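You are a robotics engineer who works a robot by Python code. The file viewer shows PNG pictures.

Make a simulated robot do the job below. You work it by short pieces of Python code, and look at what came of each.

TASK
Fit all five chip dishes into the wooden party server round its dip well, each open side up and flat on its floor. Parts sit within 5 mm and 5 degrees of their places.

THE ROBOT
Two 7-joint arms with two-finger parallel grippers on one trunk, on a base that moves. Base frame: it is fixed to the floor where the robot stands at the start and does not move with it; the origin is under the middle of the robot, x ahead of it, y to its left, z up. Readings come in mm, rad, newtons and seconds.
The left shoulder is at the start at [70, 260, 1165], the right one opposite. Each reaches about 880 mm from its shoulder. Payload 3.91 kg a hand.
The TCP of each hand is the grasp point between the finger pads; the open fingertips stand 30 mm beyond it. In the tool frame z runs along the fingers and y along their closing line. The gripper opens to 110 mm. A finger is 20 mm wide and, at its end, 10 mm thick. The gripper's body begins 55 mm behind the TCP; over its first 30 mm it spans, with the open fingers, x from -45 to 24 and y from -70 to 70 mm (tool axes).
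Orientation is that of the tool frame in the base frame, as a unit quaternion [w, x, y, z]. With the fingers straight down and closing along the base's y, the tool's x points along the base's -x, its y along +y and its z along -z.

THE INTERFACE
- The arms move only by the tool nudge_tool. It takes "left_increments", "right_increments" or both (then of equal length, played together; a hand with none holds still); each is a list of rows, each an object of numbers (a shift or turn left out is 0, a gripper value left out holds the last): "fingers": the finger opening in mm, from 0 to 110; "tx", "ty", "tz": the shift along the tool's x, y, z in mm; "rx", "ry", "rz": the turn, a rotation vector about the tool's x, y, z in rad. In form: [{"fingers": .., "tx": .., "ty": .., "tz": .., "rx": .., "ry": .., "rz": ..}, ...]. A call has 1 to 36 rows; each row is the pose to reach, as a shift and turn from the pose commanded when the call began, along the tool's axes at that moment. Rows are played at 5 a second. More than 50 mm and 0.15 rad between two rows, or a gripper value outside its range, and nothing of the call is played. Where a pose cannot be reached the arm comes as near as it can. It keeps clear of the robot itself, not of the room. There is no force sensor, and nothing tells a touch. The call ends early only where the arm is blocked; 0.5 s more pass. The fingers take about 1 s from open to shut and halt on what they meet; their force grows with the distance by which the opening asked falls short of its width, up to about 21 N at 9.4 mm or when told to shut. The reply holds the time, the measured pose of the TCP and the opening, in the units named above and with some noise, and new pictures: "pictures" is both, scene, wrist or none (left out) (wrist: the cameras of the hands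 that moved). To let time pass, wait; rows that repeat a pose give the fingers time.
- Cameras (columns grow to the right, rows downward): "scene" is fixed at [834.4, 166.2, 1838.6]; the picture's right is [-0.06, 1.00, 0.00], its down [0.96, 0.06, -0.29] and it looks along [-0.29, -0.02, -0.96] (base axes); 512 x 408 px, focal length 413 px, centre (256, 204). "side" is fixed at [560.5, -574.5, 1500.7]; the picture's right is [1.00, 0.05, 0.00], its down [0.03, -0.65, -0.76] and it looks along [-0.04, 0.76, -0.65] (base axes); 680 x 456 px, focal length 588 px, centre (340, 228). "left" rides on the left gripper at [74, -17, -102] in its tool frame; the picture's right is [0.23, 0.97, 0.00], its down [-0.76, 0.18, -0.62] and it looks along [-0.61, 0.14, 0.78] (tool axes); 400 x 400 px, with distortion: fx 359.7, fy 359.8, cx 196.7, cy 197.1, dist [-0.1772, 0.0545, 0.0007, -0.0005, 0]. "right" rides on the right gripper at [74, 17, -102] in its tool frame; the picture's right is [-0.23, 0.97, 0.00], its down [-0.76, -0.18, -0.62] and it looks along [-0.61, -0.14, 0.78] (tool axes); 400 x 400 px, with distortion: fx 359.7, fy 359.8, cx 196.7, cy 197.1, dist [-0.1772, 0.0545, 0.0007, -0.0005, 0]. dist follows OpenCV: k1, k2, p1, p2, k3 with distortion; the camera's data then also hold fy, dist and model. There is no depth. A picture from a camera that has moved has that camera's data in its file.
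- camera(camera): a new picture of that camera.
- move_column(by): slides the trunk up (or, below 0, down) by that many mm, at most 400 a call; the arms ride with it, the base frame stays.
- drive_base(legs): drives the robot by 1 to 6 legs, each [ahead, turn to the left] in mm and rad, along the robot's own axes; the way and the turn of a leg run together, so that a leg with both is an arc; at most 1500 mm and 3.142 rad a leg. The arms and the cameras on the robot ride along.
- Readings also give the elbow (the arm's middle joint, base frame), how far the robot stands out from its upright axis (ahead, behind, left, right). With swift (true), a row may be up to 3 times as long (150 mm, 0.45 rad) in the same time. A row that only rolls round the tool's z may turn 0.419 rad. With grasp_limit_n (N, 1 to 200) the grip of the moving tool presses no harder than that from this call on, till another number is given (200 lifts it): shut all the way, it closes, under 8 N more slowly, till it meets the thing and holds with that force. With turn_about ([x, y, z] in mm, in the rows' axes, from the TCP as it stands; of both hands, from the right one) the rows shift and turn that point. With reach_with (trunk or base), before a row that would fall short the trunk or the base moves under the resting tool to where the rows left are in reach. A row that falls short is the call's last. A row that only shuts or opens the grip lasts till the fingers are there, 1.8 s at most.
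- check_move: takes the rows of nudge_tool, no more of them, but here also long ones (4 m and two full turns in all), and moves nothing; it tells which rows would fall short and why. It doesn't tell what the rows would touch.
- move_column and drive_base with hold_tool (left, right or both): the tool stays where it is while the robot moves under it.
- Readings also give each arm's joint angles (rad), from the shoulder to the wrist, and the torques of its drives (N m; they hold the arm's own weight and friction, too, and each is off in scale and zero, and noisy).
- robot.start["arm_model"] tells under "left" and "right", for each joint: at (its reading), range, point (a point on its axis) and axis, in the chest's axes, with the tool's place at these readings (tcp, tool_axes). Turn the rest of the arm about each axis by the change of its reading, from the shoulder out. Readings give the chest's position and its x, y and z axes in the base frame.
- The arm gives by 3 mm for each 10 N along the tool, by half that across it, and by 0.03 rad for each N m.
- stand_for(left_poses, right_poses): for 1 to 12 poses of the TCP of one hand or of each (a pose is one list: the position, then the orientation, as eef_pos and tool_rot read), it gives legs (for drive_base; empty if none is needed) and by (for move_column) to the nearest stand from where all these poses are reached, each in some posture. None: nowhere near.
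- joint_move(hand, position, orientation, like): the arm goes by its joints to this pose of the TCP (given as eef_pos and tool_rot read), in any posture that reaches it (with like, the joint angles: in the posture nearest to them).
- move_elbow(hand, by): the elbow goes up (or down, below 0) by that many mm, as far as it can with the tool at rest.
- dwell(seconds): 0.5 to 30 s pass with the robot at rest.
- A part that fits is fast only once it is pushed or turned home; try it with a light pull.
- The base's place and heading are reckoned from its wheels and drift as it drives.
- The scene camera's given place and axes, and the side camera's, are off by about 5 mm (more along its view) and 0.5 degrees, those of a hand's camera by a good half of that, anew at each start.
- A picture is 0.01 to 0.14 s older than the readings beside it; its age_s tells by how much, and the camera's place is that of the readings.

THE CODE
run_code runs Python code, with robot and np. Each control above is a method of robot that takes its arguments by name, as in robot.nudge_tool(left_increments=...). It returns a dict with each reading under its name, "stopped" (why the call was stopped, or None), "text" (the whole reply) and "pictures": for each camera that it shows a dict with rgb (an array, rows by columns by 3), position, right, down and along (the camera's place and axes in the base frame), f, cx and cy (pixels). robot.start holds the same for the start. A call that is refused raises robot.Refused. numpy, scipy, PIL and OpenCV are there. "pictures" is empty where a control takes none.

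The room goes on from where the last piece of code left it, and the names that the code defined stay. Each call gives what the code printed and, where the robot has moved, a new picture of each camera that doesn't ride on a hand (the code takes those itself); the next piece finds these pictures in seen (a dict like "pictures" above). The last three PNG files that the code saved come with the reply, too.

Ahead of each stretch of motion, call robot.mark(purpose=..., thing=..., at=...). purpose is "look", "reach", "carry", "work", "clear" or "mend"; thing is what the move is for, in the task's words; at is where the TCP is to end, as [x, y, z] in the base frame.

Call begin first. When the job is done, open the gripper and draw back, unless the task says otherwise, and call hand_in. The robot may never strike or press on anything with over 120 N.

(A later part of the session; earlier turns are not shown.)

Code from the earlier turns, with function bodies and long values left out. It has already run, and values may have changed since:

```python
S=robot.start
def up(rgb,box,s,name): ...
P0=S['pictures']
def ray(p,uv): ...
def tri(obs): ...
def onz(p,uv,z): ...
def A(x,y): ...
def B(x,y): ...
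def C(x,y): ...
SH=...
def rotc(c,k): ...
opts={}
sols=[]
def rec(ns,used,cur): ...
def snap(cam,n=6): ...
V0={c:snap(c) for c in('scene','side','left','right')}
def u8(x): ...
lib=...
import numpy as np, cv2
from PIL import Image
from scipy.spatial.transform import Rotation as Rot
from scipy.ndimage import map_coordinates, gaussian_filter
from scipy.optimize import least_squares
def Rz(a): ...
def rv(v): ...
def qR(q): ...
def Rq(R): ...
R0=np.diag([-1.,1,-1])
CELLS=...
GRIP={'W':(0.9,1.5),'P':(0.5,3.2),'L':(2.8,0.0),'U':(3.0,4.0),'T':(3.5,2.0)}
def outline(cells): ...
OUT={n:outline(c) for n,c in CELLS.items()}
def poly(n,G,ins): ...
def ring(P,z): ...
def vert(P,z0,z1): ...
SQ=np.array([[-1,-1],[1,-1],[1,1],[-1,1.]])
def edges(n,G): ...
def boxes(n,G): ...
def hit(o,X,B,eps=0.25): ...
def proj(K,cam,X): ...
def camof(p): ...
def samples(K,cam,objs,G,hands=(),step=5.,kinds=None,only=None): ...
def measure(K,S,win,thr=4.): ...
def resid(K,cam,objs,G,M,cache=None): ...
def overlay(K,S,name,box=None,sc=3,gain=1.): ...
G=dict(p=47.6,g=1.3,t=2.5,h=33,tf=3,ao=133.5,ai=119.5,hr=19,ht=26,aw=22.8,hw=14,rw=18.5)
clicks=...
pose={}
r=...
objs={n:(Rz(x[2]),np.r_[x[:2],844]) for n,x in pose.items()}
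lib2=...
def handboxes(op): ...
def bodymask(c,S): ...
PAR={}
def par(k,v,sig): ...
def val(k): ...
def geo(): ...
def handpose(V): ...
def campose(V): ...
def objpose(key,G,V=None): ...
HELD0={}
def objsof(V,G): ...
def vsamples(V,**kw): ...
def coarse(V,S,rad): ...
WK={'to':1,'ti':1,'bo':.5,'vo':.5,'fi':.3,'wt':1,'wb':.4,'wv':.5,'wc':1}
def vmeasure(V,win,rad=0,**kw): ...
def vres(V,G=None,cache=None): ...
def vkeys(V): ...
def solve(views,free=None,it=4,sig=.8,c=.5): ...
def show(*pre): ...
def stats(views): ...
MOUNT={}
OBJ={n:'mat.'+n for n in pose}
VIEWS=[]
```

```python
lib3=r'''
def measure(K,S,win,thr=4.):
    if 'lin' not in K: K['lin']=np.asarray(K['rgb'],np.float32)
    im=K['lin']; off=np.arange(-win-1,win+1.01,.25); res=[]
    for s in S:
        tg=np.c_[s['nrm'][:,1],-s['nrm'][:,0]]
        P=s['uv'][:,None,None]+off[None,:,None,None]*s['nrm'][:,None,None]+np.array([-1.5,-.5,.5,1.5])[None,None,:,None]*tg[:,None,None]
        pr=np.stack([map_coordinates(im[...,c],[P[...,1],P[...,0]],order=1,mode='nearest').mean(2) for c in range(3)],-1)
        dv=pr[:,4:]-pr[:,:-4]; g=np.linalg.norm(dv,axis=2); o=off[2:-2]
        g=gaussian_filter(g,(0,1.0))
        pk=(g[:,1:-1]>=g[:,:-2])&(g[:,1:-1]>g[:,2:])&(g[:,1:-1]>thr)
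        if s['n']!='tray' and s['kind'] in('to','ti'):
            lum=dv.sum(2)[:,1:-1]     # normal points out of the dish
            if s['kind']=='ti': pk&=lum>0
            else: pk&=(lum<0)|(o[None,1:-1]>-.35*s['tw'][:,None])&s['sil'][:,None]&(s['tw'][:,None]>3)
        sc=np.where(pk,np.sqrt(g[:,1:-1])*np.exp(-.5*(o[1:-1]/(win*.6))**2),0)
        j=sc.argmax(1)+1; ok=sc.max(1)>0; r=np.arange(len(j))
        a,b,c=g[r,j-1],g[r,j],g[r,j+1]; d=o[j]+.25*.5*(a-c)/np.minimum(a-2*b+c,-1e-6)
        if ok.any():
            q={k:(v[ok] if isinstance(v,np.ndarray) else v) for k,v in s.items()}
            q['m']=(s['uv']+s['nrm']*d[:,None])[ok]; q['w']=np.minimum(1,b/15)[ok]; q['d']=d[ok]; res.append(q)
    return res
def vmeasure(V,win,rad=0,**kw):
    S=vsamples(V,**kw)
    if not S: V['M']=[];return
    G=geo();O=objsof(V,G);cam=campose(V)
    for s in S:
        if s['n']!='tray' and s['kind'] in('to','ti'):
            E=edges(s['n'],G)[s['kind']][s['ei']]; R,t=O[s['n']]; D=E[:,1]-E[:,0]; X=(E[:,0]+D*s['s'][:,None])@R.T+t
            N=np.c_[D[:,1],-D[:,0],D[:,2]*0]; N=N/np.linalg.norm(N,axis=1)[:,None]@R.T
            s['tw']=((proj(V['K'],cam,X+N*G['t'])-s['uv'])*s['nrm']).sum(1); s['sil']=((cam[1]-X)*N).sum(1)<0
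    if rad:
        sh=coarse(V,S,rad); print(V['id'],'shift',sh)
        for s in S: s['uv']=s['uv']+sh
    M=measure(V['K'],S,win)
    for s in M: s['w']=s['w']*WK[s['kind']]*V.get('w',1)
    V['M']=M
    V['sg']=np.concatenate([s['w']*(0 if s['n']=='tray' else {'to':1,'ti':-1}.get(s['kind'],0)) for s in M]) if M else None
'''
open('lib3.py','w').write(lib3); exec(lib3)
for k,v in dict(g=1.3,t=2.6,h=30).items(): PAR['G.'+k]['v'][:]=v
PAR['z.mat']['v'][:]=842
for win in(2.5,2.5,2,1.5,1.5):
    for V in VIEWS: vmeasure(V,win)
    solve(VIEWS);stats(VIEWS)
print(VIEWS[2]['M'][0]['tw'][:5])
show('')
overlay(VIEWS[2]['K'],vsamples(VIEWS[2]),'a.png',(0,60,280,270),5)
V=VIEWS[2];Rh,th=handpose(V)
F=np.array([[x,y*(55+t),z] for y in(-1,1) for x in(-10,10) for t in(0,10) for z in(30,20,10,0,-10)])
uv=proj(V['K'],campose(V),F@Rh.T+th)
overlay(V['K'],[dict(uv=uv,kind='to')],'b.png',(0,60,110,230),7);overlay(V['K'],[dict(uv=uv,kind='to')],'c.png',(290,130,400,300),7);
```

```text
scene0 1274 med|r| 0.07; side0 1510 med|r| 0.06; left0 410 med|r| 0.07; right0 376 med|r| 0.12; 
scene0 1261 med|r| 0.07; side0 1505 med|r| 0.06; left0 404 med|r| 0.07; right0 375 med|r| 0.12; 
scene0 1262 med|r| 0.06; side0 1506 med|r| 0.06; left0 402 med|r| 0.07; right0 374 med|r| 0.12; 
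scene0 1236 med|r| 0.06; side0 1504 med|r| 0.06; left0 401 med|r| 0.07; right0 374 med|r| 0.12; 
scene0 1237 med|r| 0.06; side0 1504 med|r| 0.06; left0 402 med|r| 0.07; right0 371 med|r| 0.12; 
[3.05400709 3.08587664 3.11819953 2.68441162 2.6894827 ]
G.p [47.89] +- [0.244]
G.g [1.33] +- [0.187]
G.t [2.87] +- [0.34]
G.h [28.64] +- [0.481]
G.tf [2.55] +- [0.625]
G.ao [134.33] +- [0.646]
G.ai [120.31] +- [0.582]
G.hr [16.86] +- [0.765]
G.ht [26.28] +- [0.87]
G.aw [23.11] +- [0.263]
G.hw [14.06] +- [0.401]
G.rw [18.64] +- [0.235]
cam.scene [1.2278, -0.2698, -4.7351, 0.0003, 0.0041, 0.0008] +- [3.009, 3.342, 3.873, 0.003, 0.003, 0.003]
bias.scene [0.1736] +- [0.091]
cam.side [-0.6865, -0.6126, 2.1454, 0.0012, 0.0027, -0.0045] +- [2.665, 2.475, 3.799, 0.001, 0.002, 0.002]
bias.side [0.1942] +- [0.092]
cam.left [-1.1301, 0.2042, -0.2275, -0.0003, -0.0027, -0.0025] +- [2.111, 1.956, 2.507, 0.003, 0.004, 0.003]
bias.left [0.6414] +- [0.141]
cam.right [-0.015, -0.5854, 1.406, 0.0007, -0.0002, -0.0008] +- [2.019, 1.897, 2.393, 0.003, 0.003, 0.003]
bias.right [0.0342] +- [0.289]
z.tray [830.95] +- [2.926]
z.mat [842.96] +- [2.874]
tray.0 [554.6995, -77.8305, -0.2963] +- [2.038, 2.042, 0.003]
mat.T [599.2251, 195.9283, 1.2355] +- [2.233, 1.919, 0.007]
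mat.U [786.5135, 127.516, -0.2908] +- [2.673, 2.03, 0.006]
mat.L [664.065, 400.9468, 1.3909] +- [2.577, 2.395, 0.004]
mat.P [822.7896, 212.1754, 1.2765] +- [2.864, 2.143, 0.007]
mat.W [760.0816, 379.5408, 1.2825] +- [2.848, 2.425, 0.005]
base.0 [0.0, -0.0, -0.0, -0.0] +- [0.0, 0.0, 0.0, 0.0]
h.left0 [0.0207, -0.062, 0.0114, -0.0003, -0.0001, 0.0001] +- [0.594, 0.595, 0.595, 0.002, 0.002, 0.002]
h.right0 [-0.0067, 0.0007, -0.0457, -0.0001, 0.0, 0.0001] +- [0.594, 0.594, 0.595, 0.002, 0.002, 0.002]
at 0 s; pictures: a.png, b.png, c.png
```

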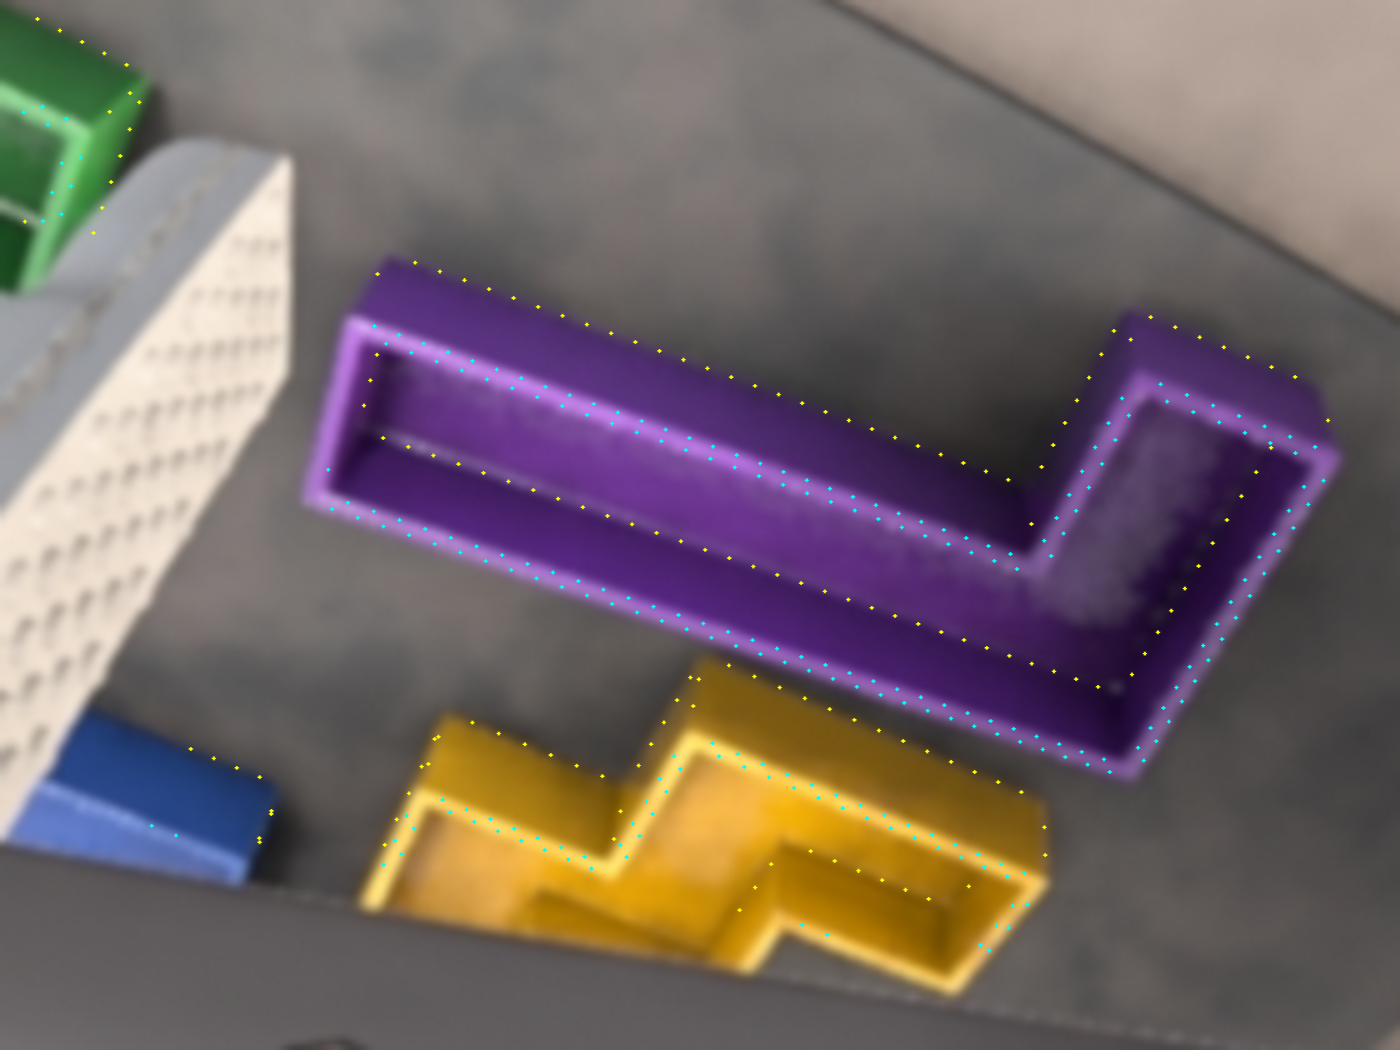

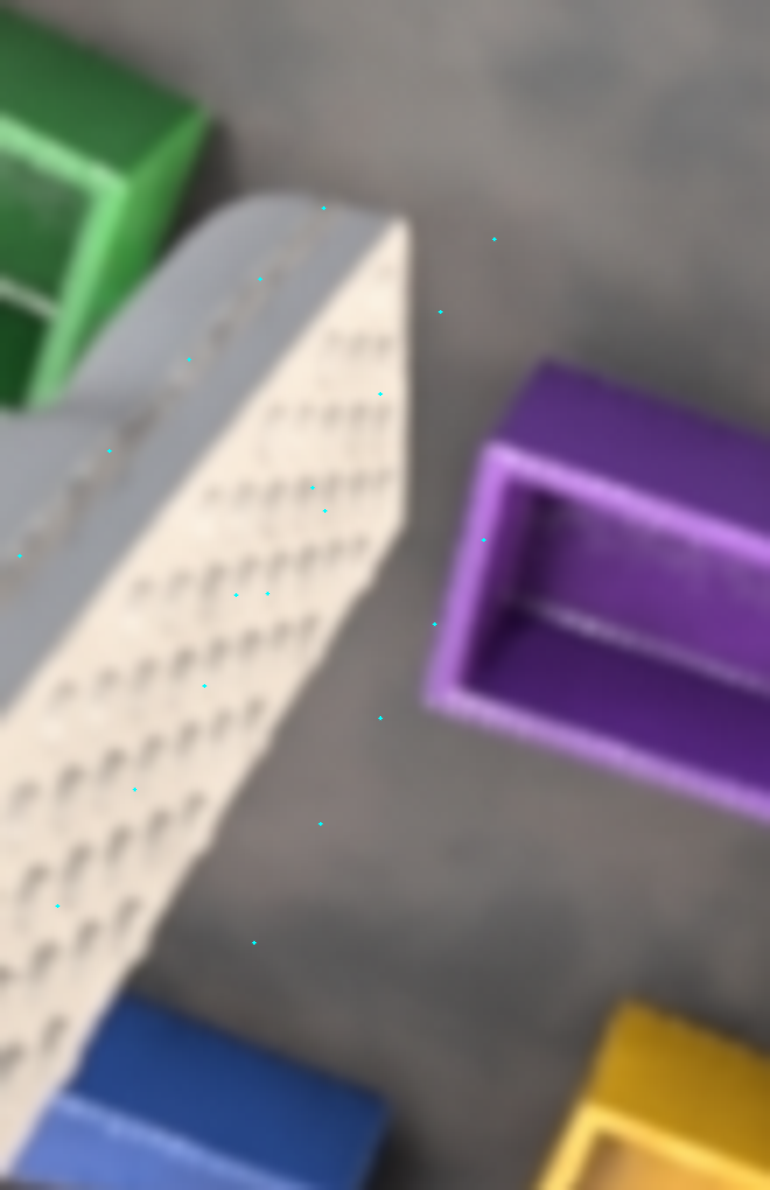

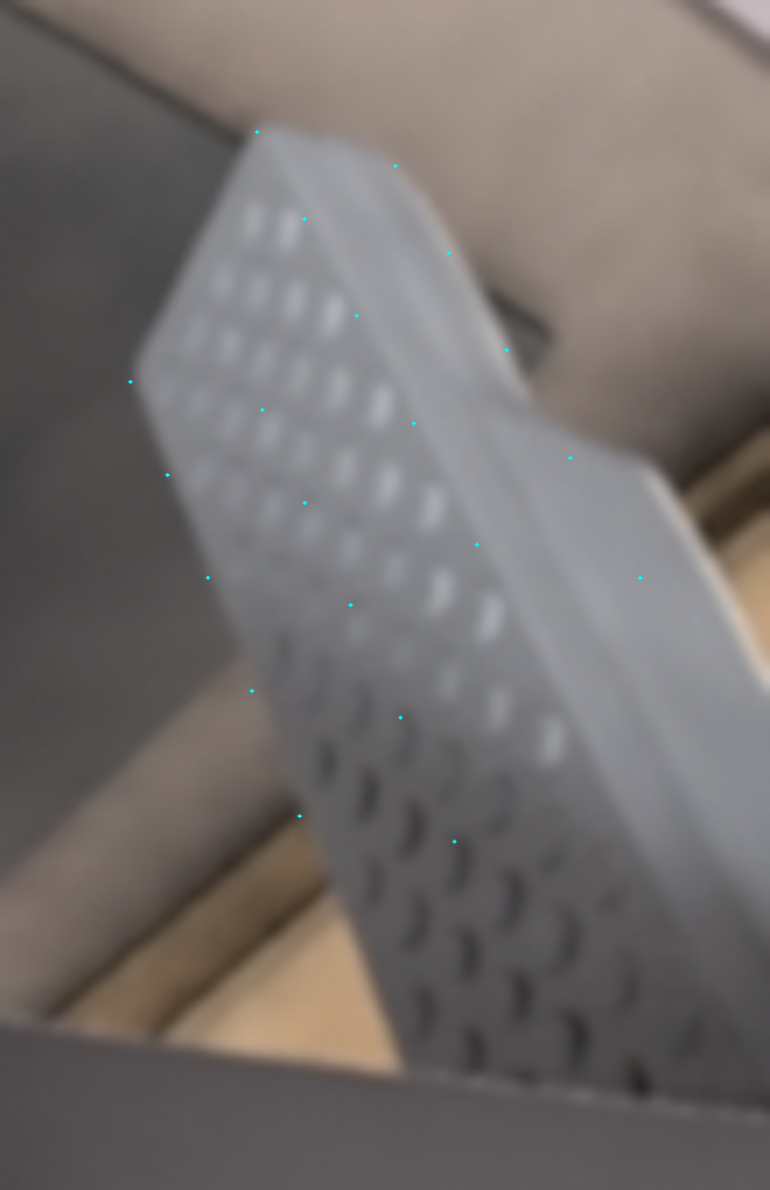

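```python
for V,pts in((VIEWS[2],[(175,275),(174,408),(979,447),(929,550)]),(VIEWS[3],[(163,474),(225,575),(980,299),(982,420)])):
    Rh,th=handpose(V)
    F=np.array([[x,y*55,30] for y in(-1,1) for x in(10,-10)])
    print(V['id'],(proj(V['K'],campose(V),F@Rh.T+th)).round(1).tolist(),(np.array(pts)/3-.5).round(1).tolist())
    R,o=campose(V)
    K=dict(V['K']);Rt=Rh.T@R;K.update(position=(o-th)@Rh,right=Rt[:,0],down=Rt[:,1],along=Rt[:,2])
    print([onz(K,np.array(p)/3-.5,30).round(1).tolist() for p in pts])
V=VIEWS[3];Rh,th=handpose(V)
F=np.array([[x,y*(55+t),z] for y in(-1,1) for x in(-10,10) for t in(0,10) for z in(30,20,10,0,-10)])
uv=proj(V['K'],campose(V),F@Rh.T+th)
a=overlay(V['K'],[dict(uv=uv,kind='to')],None,(0,140,110,310),6);b=overlay(V['K'],[dict(uv=uv,kind='to')],None,(290,80,400,250),6)
Image.fromarray(np.hstack([a,b])).save('a.png')
up(u8(V0['scene']['rgb']),(85,0,195,70),10,'b.png')
```

```text
left0 [[70.1, 93.7], [68.6, 136.6], [326.2, 148.4], [308.1, 184.0]] [[57.8, 91.2], [57.5, 135.5], [325.8, 148.5], [309.2, 182.8]]
[[10.1, -60.0, 30.0], [-10.5, -59.9, 30.0], [9.9, 54.8, 30.0], [-9.2, 55.2, 30.0]]
right0 [[63.6, 150.0], [82.3, 186.3], [325.5, 95.2], [326.8, 139.0]] [[53.8, 157.5], [74.5, 191.2], [326.2, 99.2], [326.8, 139.5]]
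[[7.6, -61.0, 30.0], [-11.7, -59.8, 30.0], [8.3, 55.2, 30.0], [-10.2, 55.0, 30.0]]
at 0 s; pictures: a.png, b.png
```

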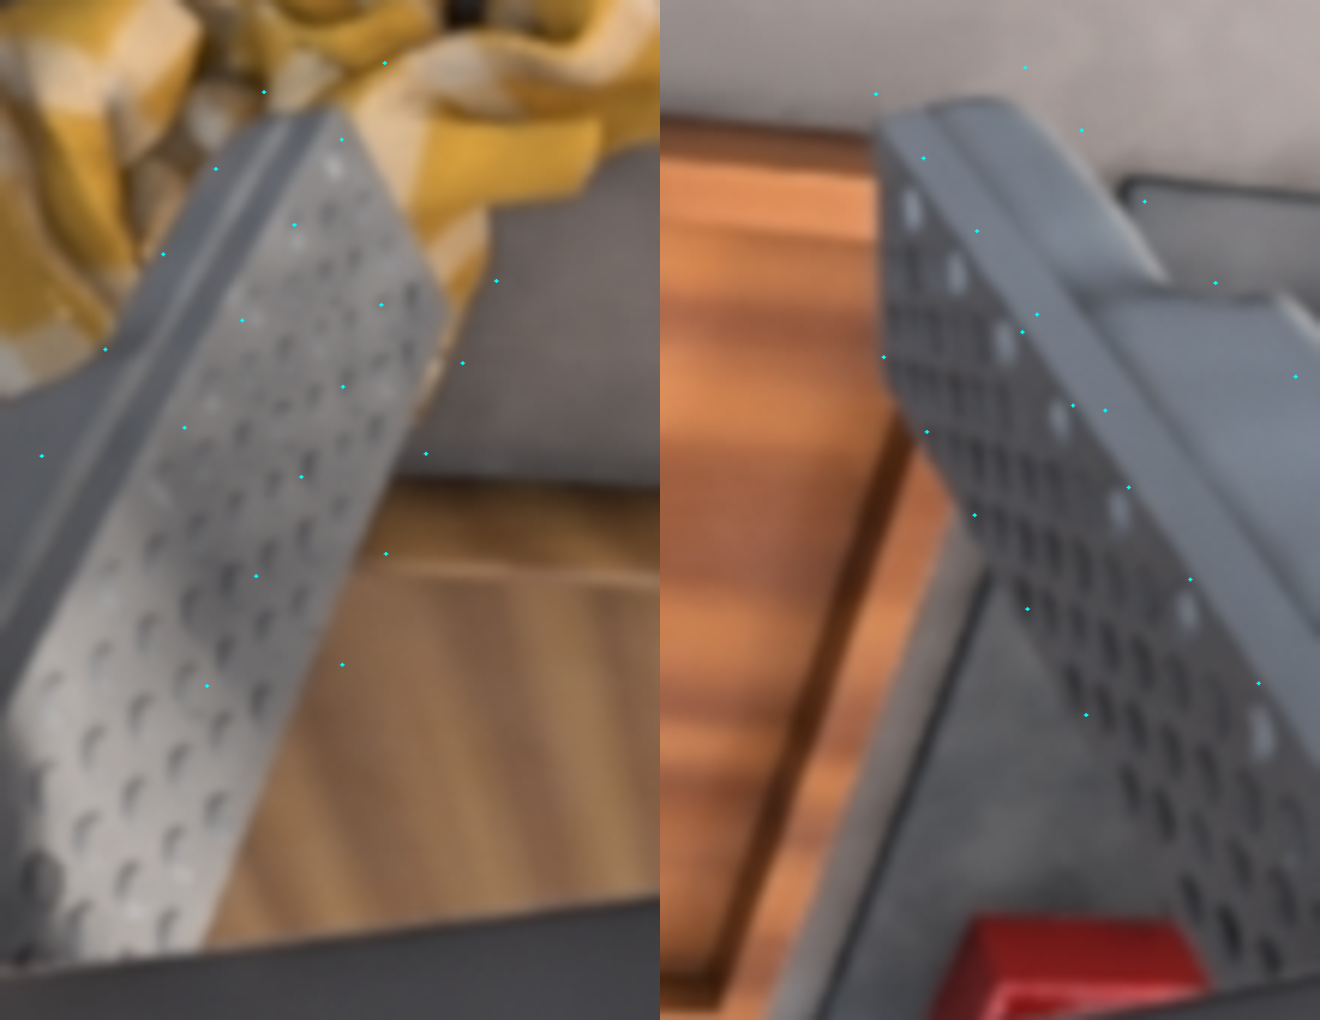

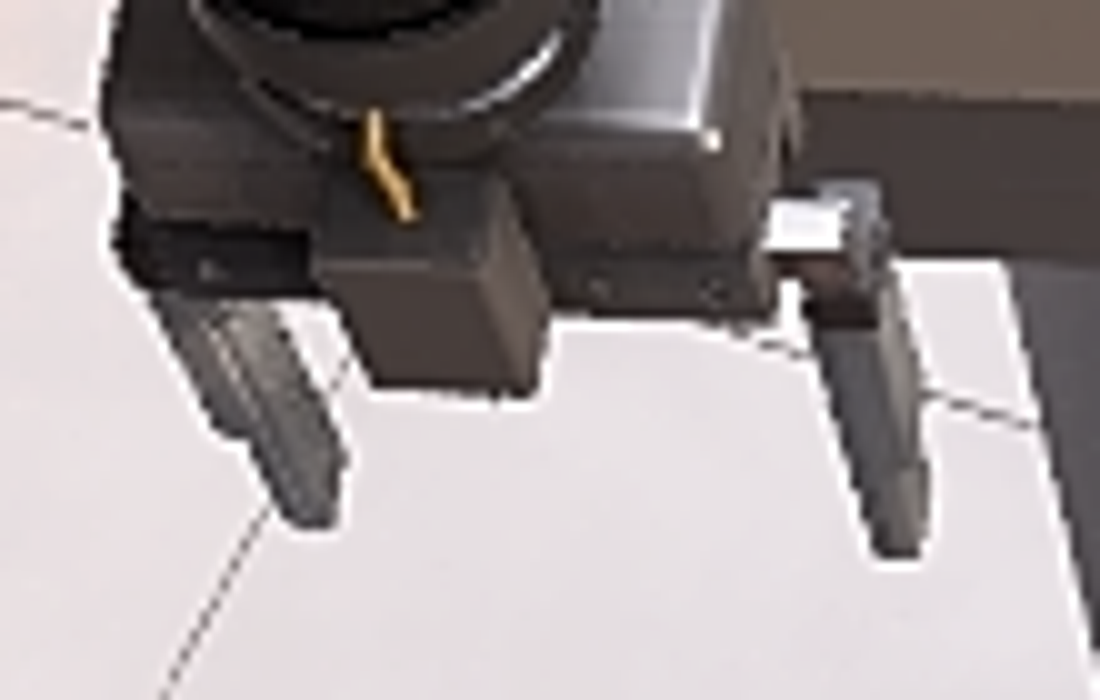

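```python
AM=S['arm_model']
def fk(h,q):
    m=AM[h]; R=np.eye(3);t=np.zeros(3); ax=[];pt=[]
    for i in range(7):
        a=np.array(m['axis'][i]);a=a/np.linalg.norm(a);p=np.array(m['point'][i]); ax.append(R@a);pt.append(R@p+t)
        Q=rv(a*(q[i]-m['at'][i])); t=R@(p-Q@p)+t; R=R@Q
    return R@np.array(m['tool_axes']).T,R@np.array(m['tcp'])+t,np.array(pt)
def ik(h,Rt,pt,q0):
    rg=np.array(AM[h]['range'])
    def f(q):
        R,t,_=fk(h,q); mg=np.minimum(q-rg[:,0],rg[:,1]-q)
        return np.r_[(t-pt),300*Rot.from_matrix(R@Rt.T).as_rotvec(),.3*(q-q0),3*np.maximum(0,.25-mg)]
    r=least_squares(f,np.clip(q0,rg[:,0]+1e-3,rg[:,1]-1e-3),bounds=(rg[:,0],rg[:,1]))
    return r.x,np.linalg.norm(r.fun[:6]),np.minimum(r.x-rg[:,0],rg[:,1]-r.x)
G=geo()
PSI={'T':-90,'P':-90,'W':-90,'U':0,'L':-180}
gr=dict(GRIP);gr['W']=(0.5,1.1)
TP=[]
for n in 'LUPWT':
    R,t=objpose('mat.'+n,G); p=t+R@np.r_[(np.array(gr[n])-GRIP[n])*G['p'],11]; TP.append((n+'pick',p,val('mat.'+n)[2]+np.radians(PSI[n])))
    R,t=objpose('tray.0',G); TP.append((n+'put',t+R@np.r_[(np.array(gr[n])-2)*G['p'],23],val('tray.0')[2]+np.radians(PSI[n])))
for n,p,a in TP: print(n,p.round(),np.degrees(a).round())
print(robot.stand_for(left_poses=[list(map(float,np.r_[p,Rq(Rz(a)@R0)])) for n,p,a in TP])['text'])
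for b in((150,0,0,0),(200,-15,-10,0),(210,-30,-17,0),(230,-50,-25,0),(210,-30,-17,-100)):
    print(b)
    for n,p,a in TP:
        Q=Rz(np.radians(b[2])); q0=np.array(AM['left']['at']); q0[6]=np.clip(q0[6]+a-np.radians(b[2]),-3,3)
        q,e,mg=ik('left',Q.T@Rz(a)@R0,Q.T@(p-[b[0],b[1],1164.6+b[3]]),q0)
        print('  ',n,q.round(2),'err %.1f'%e,'margin %.2f j%d'%(mg.min(),mg.argmin()+1))
```

```text
Lpick [664. 401. 854.] -100.0
Lput [ 563. -181.  854.] -197.0
Upick [787. 128. 854.] -17.0
Uput [628.  -0. 854.] -17.0
Ppick [823. 212. 854.] -17.0
Pput [503.  -2. 854.] -107.0
Wpick [773. 356. 854.] -17.0
Wput [473. -98. 854.] -107.0
Tpick [599. 196. 854.] -19.0
Tput [623. -99. 854.] -107.0
legs: [[75.0, 0.0], [0.0, -0.524]]
by: 0.0
(150, 0, 0, 0)
   Lpick [ 1.82  0.84 -2.17  1.71 -1.14  0.11  0.66] err 0.0 margin 0.33 j5
   Lput [ 1.49 -0.4  -1.63  1.24 -1.47 -0.06 -0.23] err 23.3 margin 0.00 j2
   Upick [ 1.68  0.07 -2.1   1.04 -1.17  0.36  2.29] err 0.0 margin 0.30 j5
   Uput [ 1.66 -0.02 -1.87  1.6  -1.26  0.08  2.89] err 0.0 margin 0.11 j7
   Ppick [ 1.68  0.13 -2.24  0.87 -1.11  0.5   2.09] err 0.0 margin 0.32 j3
   Pput [ 1.7  -0.09 -1.89  2.05 -1.22 -0.04  1.81] err 0.0 margin 0.25 j5
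   Wpick [ 1.74  0.52 -2.19  1.2  -1.12  0.32  1.99] err 0.0 margin 0.35 j5
   Wput [ 1.68 -0.34 -1.84  1.82 -1.25  0.03  1.86] err 0.0 margin 0.06 j2
   Tpick [ 1.72  0.49 -1.97  2.05 -1.22 -0.04  2.77] err 0.0 margin 0.24 j7
   Tput [ 1.67 -0.29 -1.91  1.3  -1.24  0.19  1.31] err 0.0 margin 0.11 j2
(200, -15, -10, 0)
   Lpick [ 2.    1.26 -2.31  2.03 -1.22 -0.03  0.71] err 0.0 margin 0.25 j5
   Lput [ 1.68 -0.3  -1.86  1.63 -1.24  0.08  0.23] err 0.0 margin 0.11 j2
   Upick [ 1.74  0.49 -2.05  1.63 -1.16  0.13  2.58] err 0.0 margin 0.30 j5
   Uput [ 1.49  0.28 -1.65  1.9  -1.47 -0.06  3.  ] err 34.9 margin 0.00 j5
   Ppick [ 1.76  0.61 -2.12  1.5  -1.14  0.19  2.34] err 0.0 margin 0.33 j5
   Pput [ 1.77 -0.05 -2.01  2.38 -1.11 -0.17  2.22] err 0.0 margin 0.13 j4
   Wpick [ 1.86  0.96 -2.23  1.66 -1.14  0.13  2.14] err 0.0 margin 0.33 j5
   Wput [ 1.69 -0.26 -1.86  2.13 -1.24 -0.07  2.25] err 0.0 margin 0.14 j2
   Tpick [ 1.98  0.59 -2.46  2.42 -0.88 -0.21  3.  ] err 0.1 margin 0.00 j7
   Tput [ 1.69 -0.05 -1.9   1.77 -1.22  0.05  1.69] err 0.0 margin 0.25 j5
(210, -30, -17, 0)
   Lpick [ 1.94  1.58 -2.11  2.09 -1.42 -0.09  0.63] err 0.0 margin 0.04 j5
   Lput [ 1.69 -0.15 -1.88  1.85 -1.22  0.03  0.42] err 0.0 margin 0.25 j2
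   Upick [ 1.79  0.71 -2.11  1.83 -1.15  0.06  2.66] err 0.0 margin 0.32 j5
   Uput [ 1.44  0.51 -1.61  2.05 -1.47 -0.08  3.  ] err 58.0 margin 0.00 j5
   Ppick [ 1.82  0.85 -2.18  1.69 -1.14  0.12  2.39] err 0.0 margin 0.33 j5
   Pput [ 2.13 -0.33 -2.57  2.51 -0.34 -0.36  2.28] err 2.2 margin 0.00 j3
   Wpick [ 1.97  1.22 -2.31  1.78 -1.19  0.06  2.11] err 0.0 margin 0.26 j3
   Wput [ 1.7  -0.19 -1.89  2.3  -1.22 -0.13  2.45] err 0.0 margin 0.21 j4
   Tpick [ 2.02  0.79 -2.57  2.51 -0.9  -0.29  2.99] err 9.3 margin 0.00 j3
   Tput [ 1.7   0.11 -1.92  1.98 -1.22 -0.01  1.85] err 0.0 margin 0.25 j5
(230, -50, -25, 0)
   Lpick [ 1.21  1.89 -1.54  2.16 -1.25 -0.08  0.51] err 0.0 margin 0.22 j5
   Lput [ 1.7  -0.02 -1.9   2.1  -1.22 -0.05  0.66] err 0.0 margin 0.25 j5
   Upick [ 1.87  0.99 -2.2   2.06 -1.16 -0.03  2.73] err 0.0 margin 0.28 j7
   Uput [ 1.31  0.81 -1.5   2.26 -1.47 -0.13  3.  ] err 82.7 margin 0.00 j7
   Ppick [ 1.94  1.16 -2.27  1.9  -1.18  0.03  2.4 ] err 0.0 margin 0.28 j5
   Pput [ 2.   -0.24 -2.57  2.51 -0.46 -0.35  2.38] err 51.3 margin 0.00 j3
   Wpick [ 1.78  1.59 -1.94  1.88 -1.42 -0.05  2.01] err 0.0 margin 0.05 j5
   Wput [ 1.75 -0.2  -1.98  2.51 -1.16 -0.24  2.76] err 0.0 margin 0.01 j4
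   Tpick [ 2.03  1.21 -2.57  2.51 -1.07 -0.27  2.8 ] err 46.9 margin 0.00 j4
   Tput [ 1.72  0.26 -1.97  2.24 -1.19 -0.1   2.07] err 0.0 margin 0.27 j5
(210, -30, -17, -100)
   Lpick [ 2.52  1.38 -2.57  2.11 -1.47  0.12  0.77] err 49.9 margin 0.00 j5
   Lput [ 1.93 -0.12 -1.77  1.92 -1.22  0.25  0.48] err 0.0 margin 0.25 j5
   Upick [ 2.04  0.71 -2.15  1.89 -1.22  0.26  2.7 ] err 0.0 margin 0.25 j5
   Uput [ 1.74  0.51 -1.64  2.07 -1.47  0.24  3.  ] err 74.1 margin 0.00 j5
   Ppick [ 2.1   0.83 -2.28  1.75 -1.22  0.29  2.42] err 0.0 margin 0.25 j5
   Pput [ 2.58 -0.31 -2.57  2.51 -0.07  0.04  2.22] err 24.0 margin 0.00 j4
   Wpick [ 2.31  1.2  -2.4   1.83 -1.39  0.21  2.12] err 0.0 margin 0.08 j5
   Wput [ 2.08 -0.15 -1.79  2.39 -1.01  0.14  2.52] err 0.0 margin 0.13 j4
   Tpick [ 2.4   0.81 -2.57  2.51 -0.95  0.14  2.98] err 32.5 margin 0.00 j4
   Tput [ 1.93  0.14 -1.83  2.06 -1.22  0.22  1.91] err 0.0 margin 0.25 j5
at 0 s; pictures: scene, side
```

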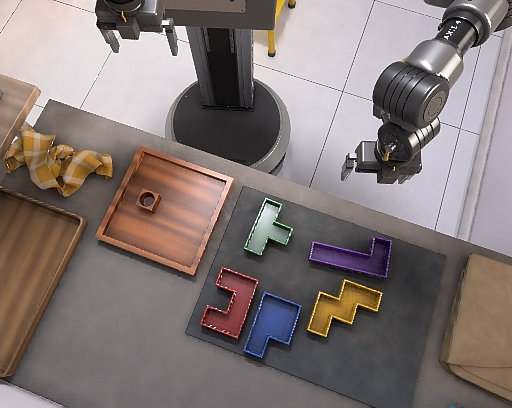

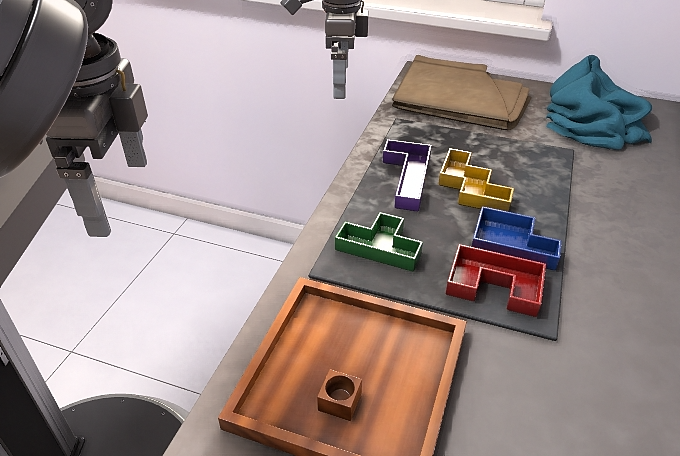

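```python
def poses(spec):
    TP=[]
    for n,psi in spec:
        R,t=objpose('mat.'+n,G); TP.append((n+'pick',t+[0,0,11],val('mat.'+n)[2]+np.radians(psi)))
        R,t=objpose('tray.0',G); TP.append((n+'put',t+R@np.r_[(np.array(GRIP[n])-2)*G['p'],23],val('tray.0')[2]+np.radians(psi)))
    return TP
TP=poses([('P',-90),('L',-180),('U',-180),('W',-180),('T',-270)])
for d,th in((100,-20),(130,-20),(160,-20),(100,-26),(130,-26),(100,-32),(130,-32)):
    a_=np.radians(th); b=(d*np.sin(a_)/a_,d*(1-np.cos(a_))/a_); Q=Rz(a_); o=[]
    for n,p,a in TP:
        q0=np.array(AM['left']['at']); q0[6]=np.clip(q0[6]+a-a_,-3,3)
        q,e,mg=ik('left',Q.T@Rz(a)@R0,Q.T@(p+[0,0,30]-[b[0],b[1],1164.6]),q0); o.append('%s %.2f/j%d%s'%(n,mg.min(),mg.argmin()+1,'!' if e>1 else ''))
    print(d,th,np.round(b),'right hand',(Q@[305,-86,0]+[*b,0]).round(),' '.join(o))
sc=V0['scene']
for nm,uv,z in(('table corner',(50,100),805),('table edge',(300,187),805),('side table',(41,88),800),('side table',(0,75),800)): print(nm,onz(sc,uv,z).round())
for uv in((85,18),(72,12)): print('leg foot',onz(V0['right'],uv,0).round())
```

```text
100 -20 [ 98. -17.] right hand [ 355. -202.    0.] Ppick 0.29/j3 Pput 0.19/j4 Lpick 0.12/j5 Lput 0.25/j5 Upick 0.30/j5 Uput 0.26/j5 Wpick 0.25/j3 Wput 0.25/j5 Tpick 0.25/j5 Tput 0.25/j5
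130 -20 [127. -22.] right hand [ 385. -208.    0.] Ppick 0.31/j5 Pput 0.09/j4 Lpick 0.05/j5 Lput 0.25/j5 Upick 0.29/j5 Uput 0.27/j5 Wpick 0.22/j5 Wput 0.26/j5 Tpick 0.16/j4 Tput 0.25/j5
160 -20 [157. -28.] right hand [ 414. -213.    0.] Ppick 0.29/j5 Pput 0.01/j4 Lpick 0.00/j3! Lput 0.25/j5 Upick 0.28/j5 Uput 0.27/j5 Wpick 0.19/j5 Wput 0.23/j4 Tpick 0.05/j4 Tput 0.25/j5
100 -26 [ 97. -22.] right hand [ 333. -233.    0.] Ppick 0.26/j3 Pput 0.08/j4 Lpick 0.00/j5 Lput 0.25/j5 Upick 0.29/j5 Uput 0.27/j5 Wpick 0.17/j5 Wput 0.27/j5 Tpick 0.20/j4 Tput 0.25/j5
130 -26 [126. -29.] right hand [ 362. -240.    0.] Ppick 0.28/j3 Pput 0.00/j4 Lpick 0.18/j5 Lput 0.25/j5 Upick 0.28/j5 Uput 0.27/j5 Wpick 0.11/j5 Wput 0.19/j4 Tpick 0.09/j4 Tput 0.26/j5
100 -32 [ 95. -27.] right hand [ 308. -262.    0.] Ppick 0.25/j3 Pput 0.00/j3! Lpick 0.20/j5 Lput 0.25/j5 Upick 0.27/j5 Uput 0.27/j5 Wpick 0.02/j5 Wput 0.16/j4 Tpick 0.10/j5 Tput 0.27/j5
130 -32 [123. -35.] right hand [ 336. -270.    0.] Ppick 0.23/j5 Pput 0.00/j4! Lpick 0.21/j5 Lput 0.25/j5 Upick 0.25/j5 Uput 0.26/j4 Wpick 0.00/j5 Wput 0.08/j4 Tpick 0.02/j4 Tput 0.27/j5
table corner [ 257. -452.  805.]
table edge [472. 260. 805.]
side table [ 218. -489.  800.]
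side table [ 183. -616.  800.]
leg foot [ 375. -482.    0.]
leg foot [ 344. -518.    0.]
at 0 s; pictures: none, as the robot has not moved
```

```python
for d,th in((60,-20),(80,-20),(70,-23),(90,-18)):
    a_=np.radians(th); b=(d*np.sin(a_)/a_,d*(1-np.cos(a_))/a_); Q=Rz(a_); o=[]
    for n,p,a in TP:
        q0=np.array(AM['left']['at']); q0[6]=np.clip(q0[6]+a-a_,-3,3)
        q,e,mg=ik('left',Q.T@Rz(a)@R0,Q.T@(p+[0,0,30]-[b[0],b[1],1164.6]),q0); o.append('%s %.2f/j%d(%.2f)%s'%(n,mg.min(),mg.argmin()+1,q[3],'!' if e>1 else ''))
    print(d,th,np.round(b),'right hand',(Q@[305,-86,0]+[*b,0]).round(),' '.join(o))
robot.mark(purpose='reach',thing='blue chip dish',at=[705,183,1046])
r=robot.drive_base(legs=[[85,-0.35]])
print(r['text'])
```

```text
60 -20 [ 59. -10.] right hand [ 316. -195.    0.] Ppick 0.25/j3(0.85) Pput 0.27/j5(2.19) Lpick 0.19/j5(1.61) Lput 0.25/j5(1.43) Upick 0.32/j5(1.11) Uput 0.26/j5(1.74) Wpick 0.25/j3(1.14) Wput 0.25/j5(1.98) Tpick 0.25/j5(2.08) Tput 0.25/j5(1.49)
80 -20 [ 78. -14.] right hand [ 336. -199.    0.] Ppick 0.25/j3(1.04) Pput 0.25/j4(2.26) Lpick 0.16/j5(1.68) Lput 0.25/j5(1.52) Upick 0.31/j5(1.24) Uput 0.26/j5(1.82) Wpick 0.25/j3(1.26) Wput 0.25/j5(2.05) Tpick 0.25/j5(2.16) Tput 0.25/j5(1.59)
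70 -23 [ 68. -14.] right hand [ 315. -212.    0.] Ppick 0.25/j3(1.04) Pput 0.23/j4(2.28) Lpick 0.10/j5(1.66) Lput 0.25/j5(1.55) Upick 0.31/j5(1.26) Uput 0.27/j5(1.85) Wpick 0.24/j5(1.24) Wput 0.25/j5(2.08) Tpick 0.25/j5(2.16) Tput 0.25/j5(1.62)
90 -18 [ 89. -14.] right hand [ 352. -190.    0.] Ppick 0.27/j3(1.06) Pput 0.26/j4(2.26) Lpick 0.18/j5(1.71) Lput 0.25/j5(1.50) Upick 0.30/j5(1.25) Uput 0.26/j5(1.82) Wpick 0.25/j3(1.28) Wput 0.25/j5(2.04) Tpick 0.26/j5(2.17) Tput 0.25/j5(1.58)
time_s: 2.1
left_eef_pos: [710.2, 178.8, 1046.0]
left_tool_rot: [0.001, 0.178, 0.984, 0.0]
left_opening: 109.9
left_joint angles: [2.203, 0.806, -2.114, 1.689, -1.461, 0.412, 2.358]
left_joint torques: [14.89, -8.44, 9.19, -2.97, 0.07, -0.02, 0.23]
left_elbow: [552.5, 358.1, 1317.4]
right_eef_pos: [339.6, -201.2, 1148.6]
right_tool_rot: [0.0, 0.177, 0.984, -0.001]
right_opening: 110.1
right_joint angles: [2.194, 0.251, -1.23, 2.313, -1.459, 0.764, -2.499]
right_joint torques: [14.96, 0.5, 5.66, -4.88, 0.02, -0.09, 0.23]
right_elbow: [314.9, -448.9, 1393.2]
trunk travel left (down, up): [-675.0, 265.0]
robot x, y, heading: [79.6, -16.5, -0.356]
stands out: [572.0, 284.0, 598.0, 404.0]
chest position: [82.4, -14.2, 1164.5]
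chest axes: [[0.9362, -0.3514, 0.0004], [0.3514, 0.9362, -0.0005], [-0.0002, 0.0006, 1.0]]
at 2 s; pictures: scene, side
```

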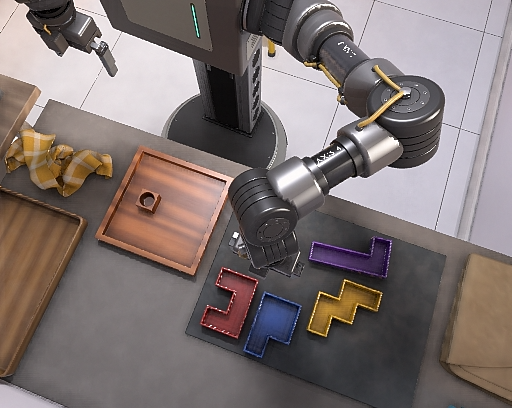

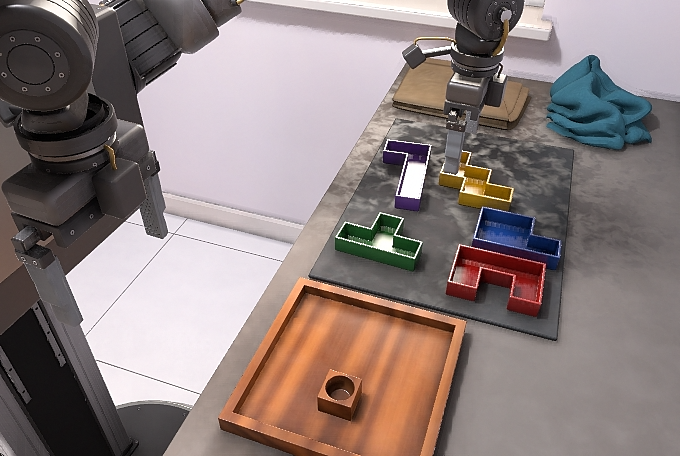

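```python
PAR['base.0']['s']=np.array([4,4,.01,1e-5]); par('base.1',np.zeros(4),1e-5)
MO={'left':[], 'right':[]}
def addview(c,r,name,n=4,hand=None):
    K=snap(c,n); h=c if c in('left','right') else 'left'
    V=dict(id=name,cam=c,K=K,objs=dict(OBJ),ep=1,op=r[h+'_opening'],read=r)
    if c in('left','right'):
        R,o=camof(K); Rm,om=MOUNT[c]; Rh=R@Rm.T; V['hand']=(Rh,o-Rh@om)
        Rr=qR(r[h+'_tool_rot']); tr=np.array(r[h+'_eef_pos'])
        MO[c].append(np.r_[(o-tr)@Rr,Rot.from_matrix(Rm.T@Rr.T@R).as_rotvec()])
    else: V['hand']=(qR(r[h+'_tool_rot']),np.array(r[h+'_eef_pos'])); V['w']=.6
    par('h.'+name,np.zeros(6),np.array([.5,.5,.5,.0015,.0015,.0015])); VIEWS.append(V); return V
Vl=addview('left',r,'left1');Vr=addview('right',r,'right1')
print(MO, Vl['hand'][1], Vr['hand'][1])
vmeasure(Vl,3,rad=8);vmeasure(Vr,3,rad=8);solve(VIEWS,c=1.5)
for win in(2.5,2,1.5):
    for V in VIEWS: vmeasure(V,win)
    solve(VIEWS,it=3)
stats(VIEWS);show('G','cam','z','tray','mat','base')
overlay(Vl['K'],vsamples(Vl),'a.png');overlay(Vr['K'],vsamples(Vr),'b.png',sc=2);
```

```text
{'left': [array([ 7.60981390e+01, -1.63307609e+01, -1.03355791e+02,  1.31371071e-03,
       -2.16061427e-03,  1.95325983e-03])], 'right': [array([ 7.48237390e+01,  1.63489221e+01, -1.02258891e+02, -1.45762989e-03,
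       -1.73715306e-03,  1.02439654e-03])]} [ 708.32401385  179.6981359  1046.18551661] [ 337.21345531 -202.65102161 1149.47339491]
left1 shift [-5. -1.]
right1 shift [-4. -1.]
scene0 1220 med|r| 0.06; side0 1507 med|r| 0.06; left0 411 med|r| 0.07; right0 367 med|r| 0.13; left1 682 med|r| 0.10; right1 210 med|r| 0.16; 
G.p [47.88] +- [0.239]
G.g [1.29] +- [0.133]
G.t [2.82] +- [0.241]
G.h [28.5] +- [0.407]
G.tf [2.48] +- [0.539]
G.ao [134.46] +- [0.648]
G.ai [120.53] +- [0.583]
G.hr [16.8] +- [0.714]
G.ht [26.89] +- [0.591]
G.aw [23.19] +- [0.24]
G.hw [14.04] +- [0.395]
G.rw [18.66] +- [0.236]
cam.scene [-0.4353, -0.7752, -5.0703, 0.0008, 0.0036, 0.0047] +- [2.84, 3.296, 3.792, 0.003, 0.003, 0.003]
cam.side [-4.2163, 0.2361, -0.6856, 0.0006, 0.0052, -0.0019] +- [2.449, 2.369, 3.415, 0.001, 0.002, 0.002]
cam.left [-0.3555, -0.2783, 0.6545, -0.0032, 0.0006, -0.007] +- [1.955, 1.84, 2.435, 0.002, 0.003, 0.003]
cam.right [1.8275, 0.4213, 1.811, 0.0015, 0.0012, -0.0027] +- [1.994, 1.874, 2.287, 0.003, 0.003, 0.003]
z.tray [830.89] +- [2.944]
z.mat [842.85] +- [2.913]
tray.0 [552.8161, -80.3381, -0.3002] +- [1.879, 1.77, 0.003]
mat.T [598.5062, 193.5197, 1.2307] +- [2.123, 1.992, 0.007]
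mat.U [785.6801, 124.4328, -0.2955] +- [2.455, 1.959, 0.004]
mat.L [664.0197, 398.24, 1.3883] +- [2.503, 2.639, 0.004]
mat.P [822.387, 208.7609, 1.2742] +- [2.65, 2.158, 0.004]
mat.W [760.1719, 376.7121, 1.2785] +- [2.687, 2.616, 0.004]
base.0 [-3.1626, -2.1397, -0.0063, 0.0] +- [1.13, 1.421, 0.002, 0.0]
base.1 [0.0, 0.0, 0.0, -0.0] +- [0.0, 0.0, 0.0, 0.0]
at 2 s; pictures: a.png, b.png
```

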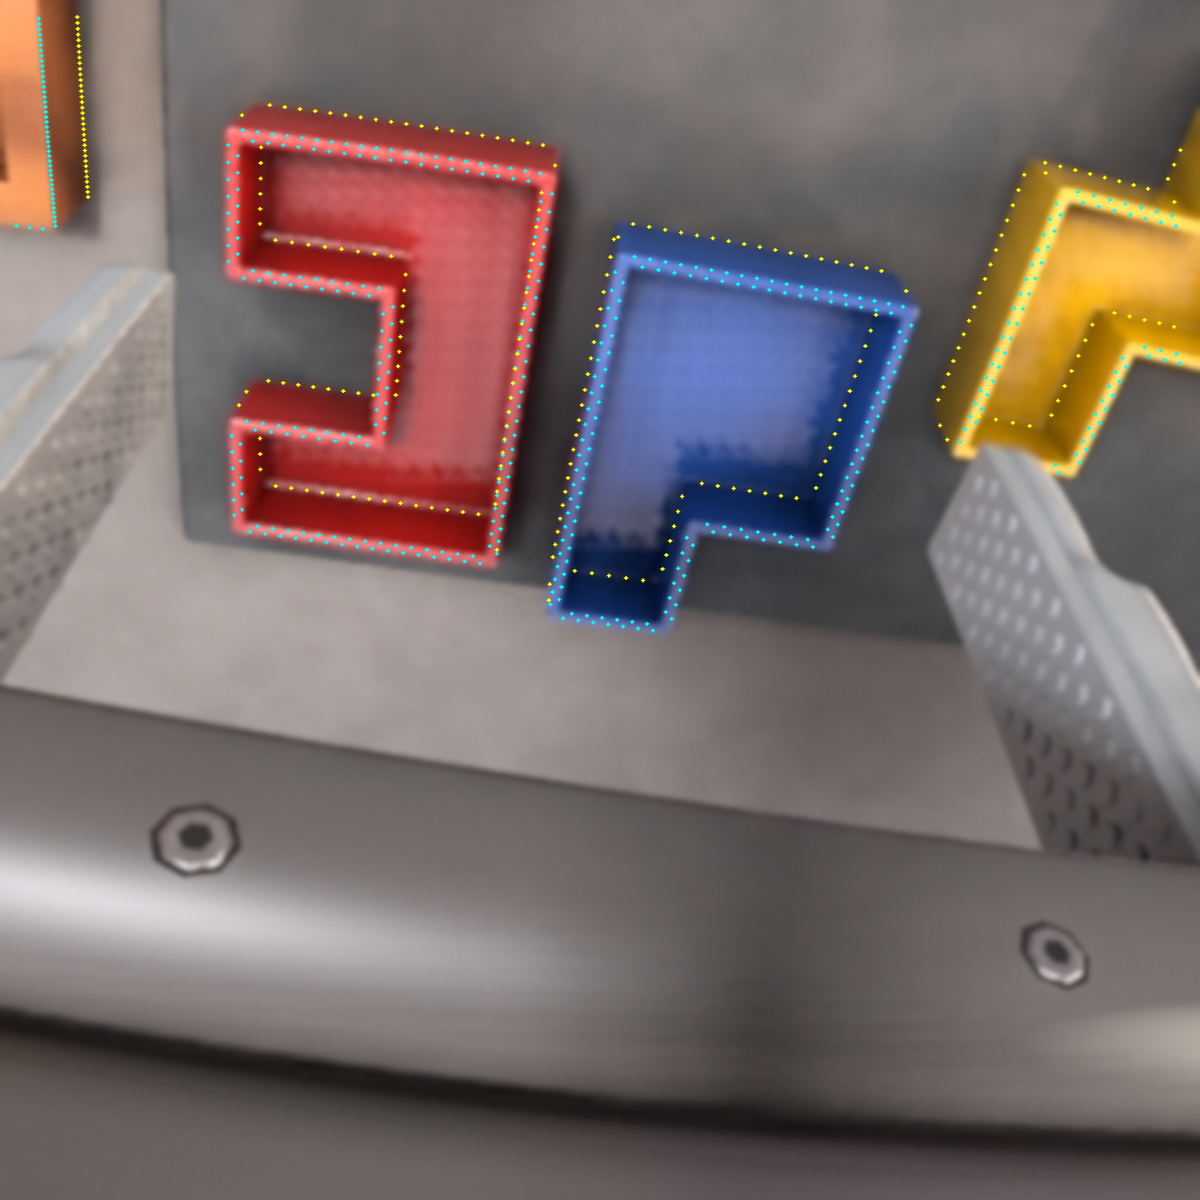

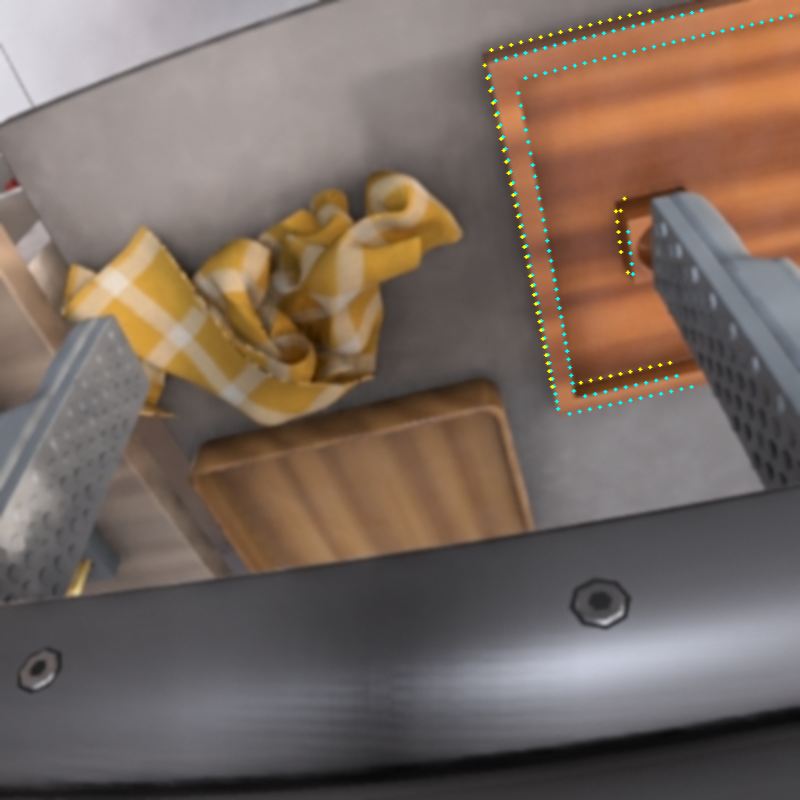

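```python
Rl=np.array([[0.2265,0.974,0],[-0.7623,0.1773,-0.6225],[-0.6063,0.1411,0.7826]]).T
Rr=np.array([[-0.2265,0.974,0],[-0.7623,-0.1773,-0.6225],[-0.6063,-0.1411,0.7826]]).T
def orth(M): U,_,Vt=np.linalg.svd(M); return U@Vt
MOUNT={'left':(orth(Rl),np.array([74,-17,-102.])),'right':(orth(Rr),np.array([74,17,-102.]))}
for V in VIEWS:
    if V['cam'] in MOUNT:
        R,o=camof(V['K']); Rm,om=MOUNT[V['cam']]; Rh=R@Rm.T; V['hand']=(Rh,o-Rh@om); print(V['id'],V['hand'][1].round(1),Rot.from_matrix(Rh@R0).as_rotvec().round(4))
MO={'left':[],'right':[]}
def yawof(R): M=R@R0; return np.arctan2(M[1,0],M[0,0])
Rh,th=Vl['hand']
CMD=dict(p=(th+np.array(r['left_eef_pos']))/2,a=yawof(Rh),f=110.)
print(CMD)
def curve(W,rad):
    W=[np.array(w,float) for w in W]; pts=[W[0]]
    for i in range(1,len(W)-1):
        a,b,c=W[i-1],W[i],W[i+1]; la=np.linalg.norm((b-a)[:3]); lc=np.linalg.norm((c-b)[:3]); q=rad[i-1] if np.ndim(rad) else rad
        p0=b+(a-b)*min(q/la,.5 if i>1 else .7); p2=b+(c-b)*min(q/lc,.5 if i<len(W)-2 else .7)
        for s in np.linspace(0,1,30): pts.append((1-s)**2*p0+2*s*(1-s)*b+s*s*p2)
    pts.append(W[-1]); return np.array(pts)
def plan(W,v=42.,w=.135,acc=14.,rad=35.,vend=None):
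    # W: waypoints x,y,z,yaw,fingers after the commanded pose; v mm a row
    Q=curve([np.r_[CMD['p'],CMD['a'],CMD['f']]]+list(W),rad)
    D=np.diff(Q,axis=0); ds=np.maximum(np.maximum(np.linalg.norm(D[:,:3],axis=1),abs(D[:,3])*v/w),abs(D[:,4])*v/22)+1e-9
    s=np.r_[0,np.cumsum(ds)]; g=np.linspace(0,s[-1],2001); m=(g[1:]+g[:-1])/2
    vel=np.minimum(v,np.minimum(np.sqrt(2*acc*m),np.sqrt(2*(vend or acc)*(s[-1]-m))))
    t=np.r_[0,np.cumsum(np.diff(g)/vel)]; n=max(1,int(np.ceil(t[-1]-.05)))
    sk=np.interp(np.arange(1,n+1)*t[-1]/n,t,g)
    return np.stack([np.interp(sk,s,Q[:,j]) for j in range(5)],1)
def torows(Pth):
    R=Rz(CMD['a'])@R0; rows=[]
    for q in Pth:
        d=R.T@(q[:3]-CMD['p']); rows.append(dict(tx=float(d[0]),ty=float(d[1]),tz=float(d[2]),rz=float(-(q[3]-CMD['a'])),fingers=float(np.clip(q[4],0,110))))
    return rows
LOG=[]
def play(Pth,check=True,**kw):
    rows=torows(Pth)
    if check:
        c=robot.check_move(left_increments=rows); print('check:',c['text'][:400])
        if check=='only': return c
    r=robot.nudge_tool(left_increments=rows,**kw); q=Pth[-1]; CMD.update(p=q[:3].copy(),a=q[3],f=q[4])
    R=qR(r['left_tool_rot']); e=np.array(r['left_eef_pos'])-CMD['p']; er=Rot.from_matrix(R@(Rz(CMD['a'])@R0).T).as_rotvec()
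    LOG.append((CMD['p'].copy(),CMD['a'],e,er))
    print(len(rows),'rows t=%.1f'%r['time_s'],'stopped',r['stopped'],'pos',r['left_eef_pos'],'err',e.round(1),er.round(4),'open',r['left_opening'],'q',r['left_joint angles'],'tau',r['left_joint torques'],'chest',r['chest position'])
    return r
PSI={'P':-90,'L':-180,'U':-180,'W':-180,'T':-270}
def pickpose(n):
    x=val('mat.'+n); return np.r_[x[:2],val('z.mat')[0]+11,x[2]+np.radians(PSI[n])]
p=pickpose('P'); print(p)
Pth=plan([[p[0],p[1],p[2]+85,p[3],55],[p[0],p[1],p[2]+42,p[3],45]]); print(Pth.round(2))
c=play(Pth,'only'); print({k:v for k,v in c.items() if k!='text'})
```

```text
left0 [ 518.9  401.5 1046.7] [-0.0008  0.0001  0.0015]
right0 [ 306.1  -84.8 1148.3] [-0. -0. -0.]
left1 [ 708.3  180.1 1047.3] [ 0.0006 -0.0009 -0.3593]
right1 [ 338.6 -201.8 1149. ] [-0.0033 -0.0011 -0.3578]
{'p': array([ 709.27423115,  179.47009447, 1046.6333211 ]), 'a': np.float64(-0.3593168011149806), 'f': 110.0}
[ 8.22387028e+02  2.08760864e+02  8.53852013e+02 -2.96616247e-01]
[[ 7.14180e+02  1.80740e+02  1.04196e+03 -3.60000e-01  1.07610e+02]
 [ 7.28190e+02  1.84370e+02  1.02861e+03 -3.50000e-01  1.00800e+02]
 [ 7.51310e+02  1.90360e+02  1.00658e+03 -3.40000e-01  8.95600e+01]
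 [ 7.79850e+02  1.97750e+02  9.79390e+02 -3.20000e-01  7.56800e+01]
 [ 8.07580e+02  2.04930e+02  9.51380e+02 -3.00000e-01  6.18300e+01]
 [ 8.21050e+02  2.08410e+02  9.22340e+02 -3.00000e-01  5.15100e+01]
 [ 8.22390e+02  2.08760e+02  9.02750e+02 -3.00000e-01  4.66000e+01]
 [ 8.22390e+02  2.08760e+02  8.95850e+02 -3.00000e-01  4.50000e+01]]
check: every row is in reach
{'stopped': None, 'every row is in reach': '', 'pictures': {}}
at 2 s; pictures: scene, side
```

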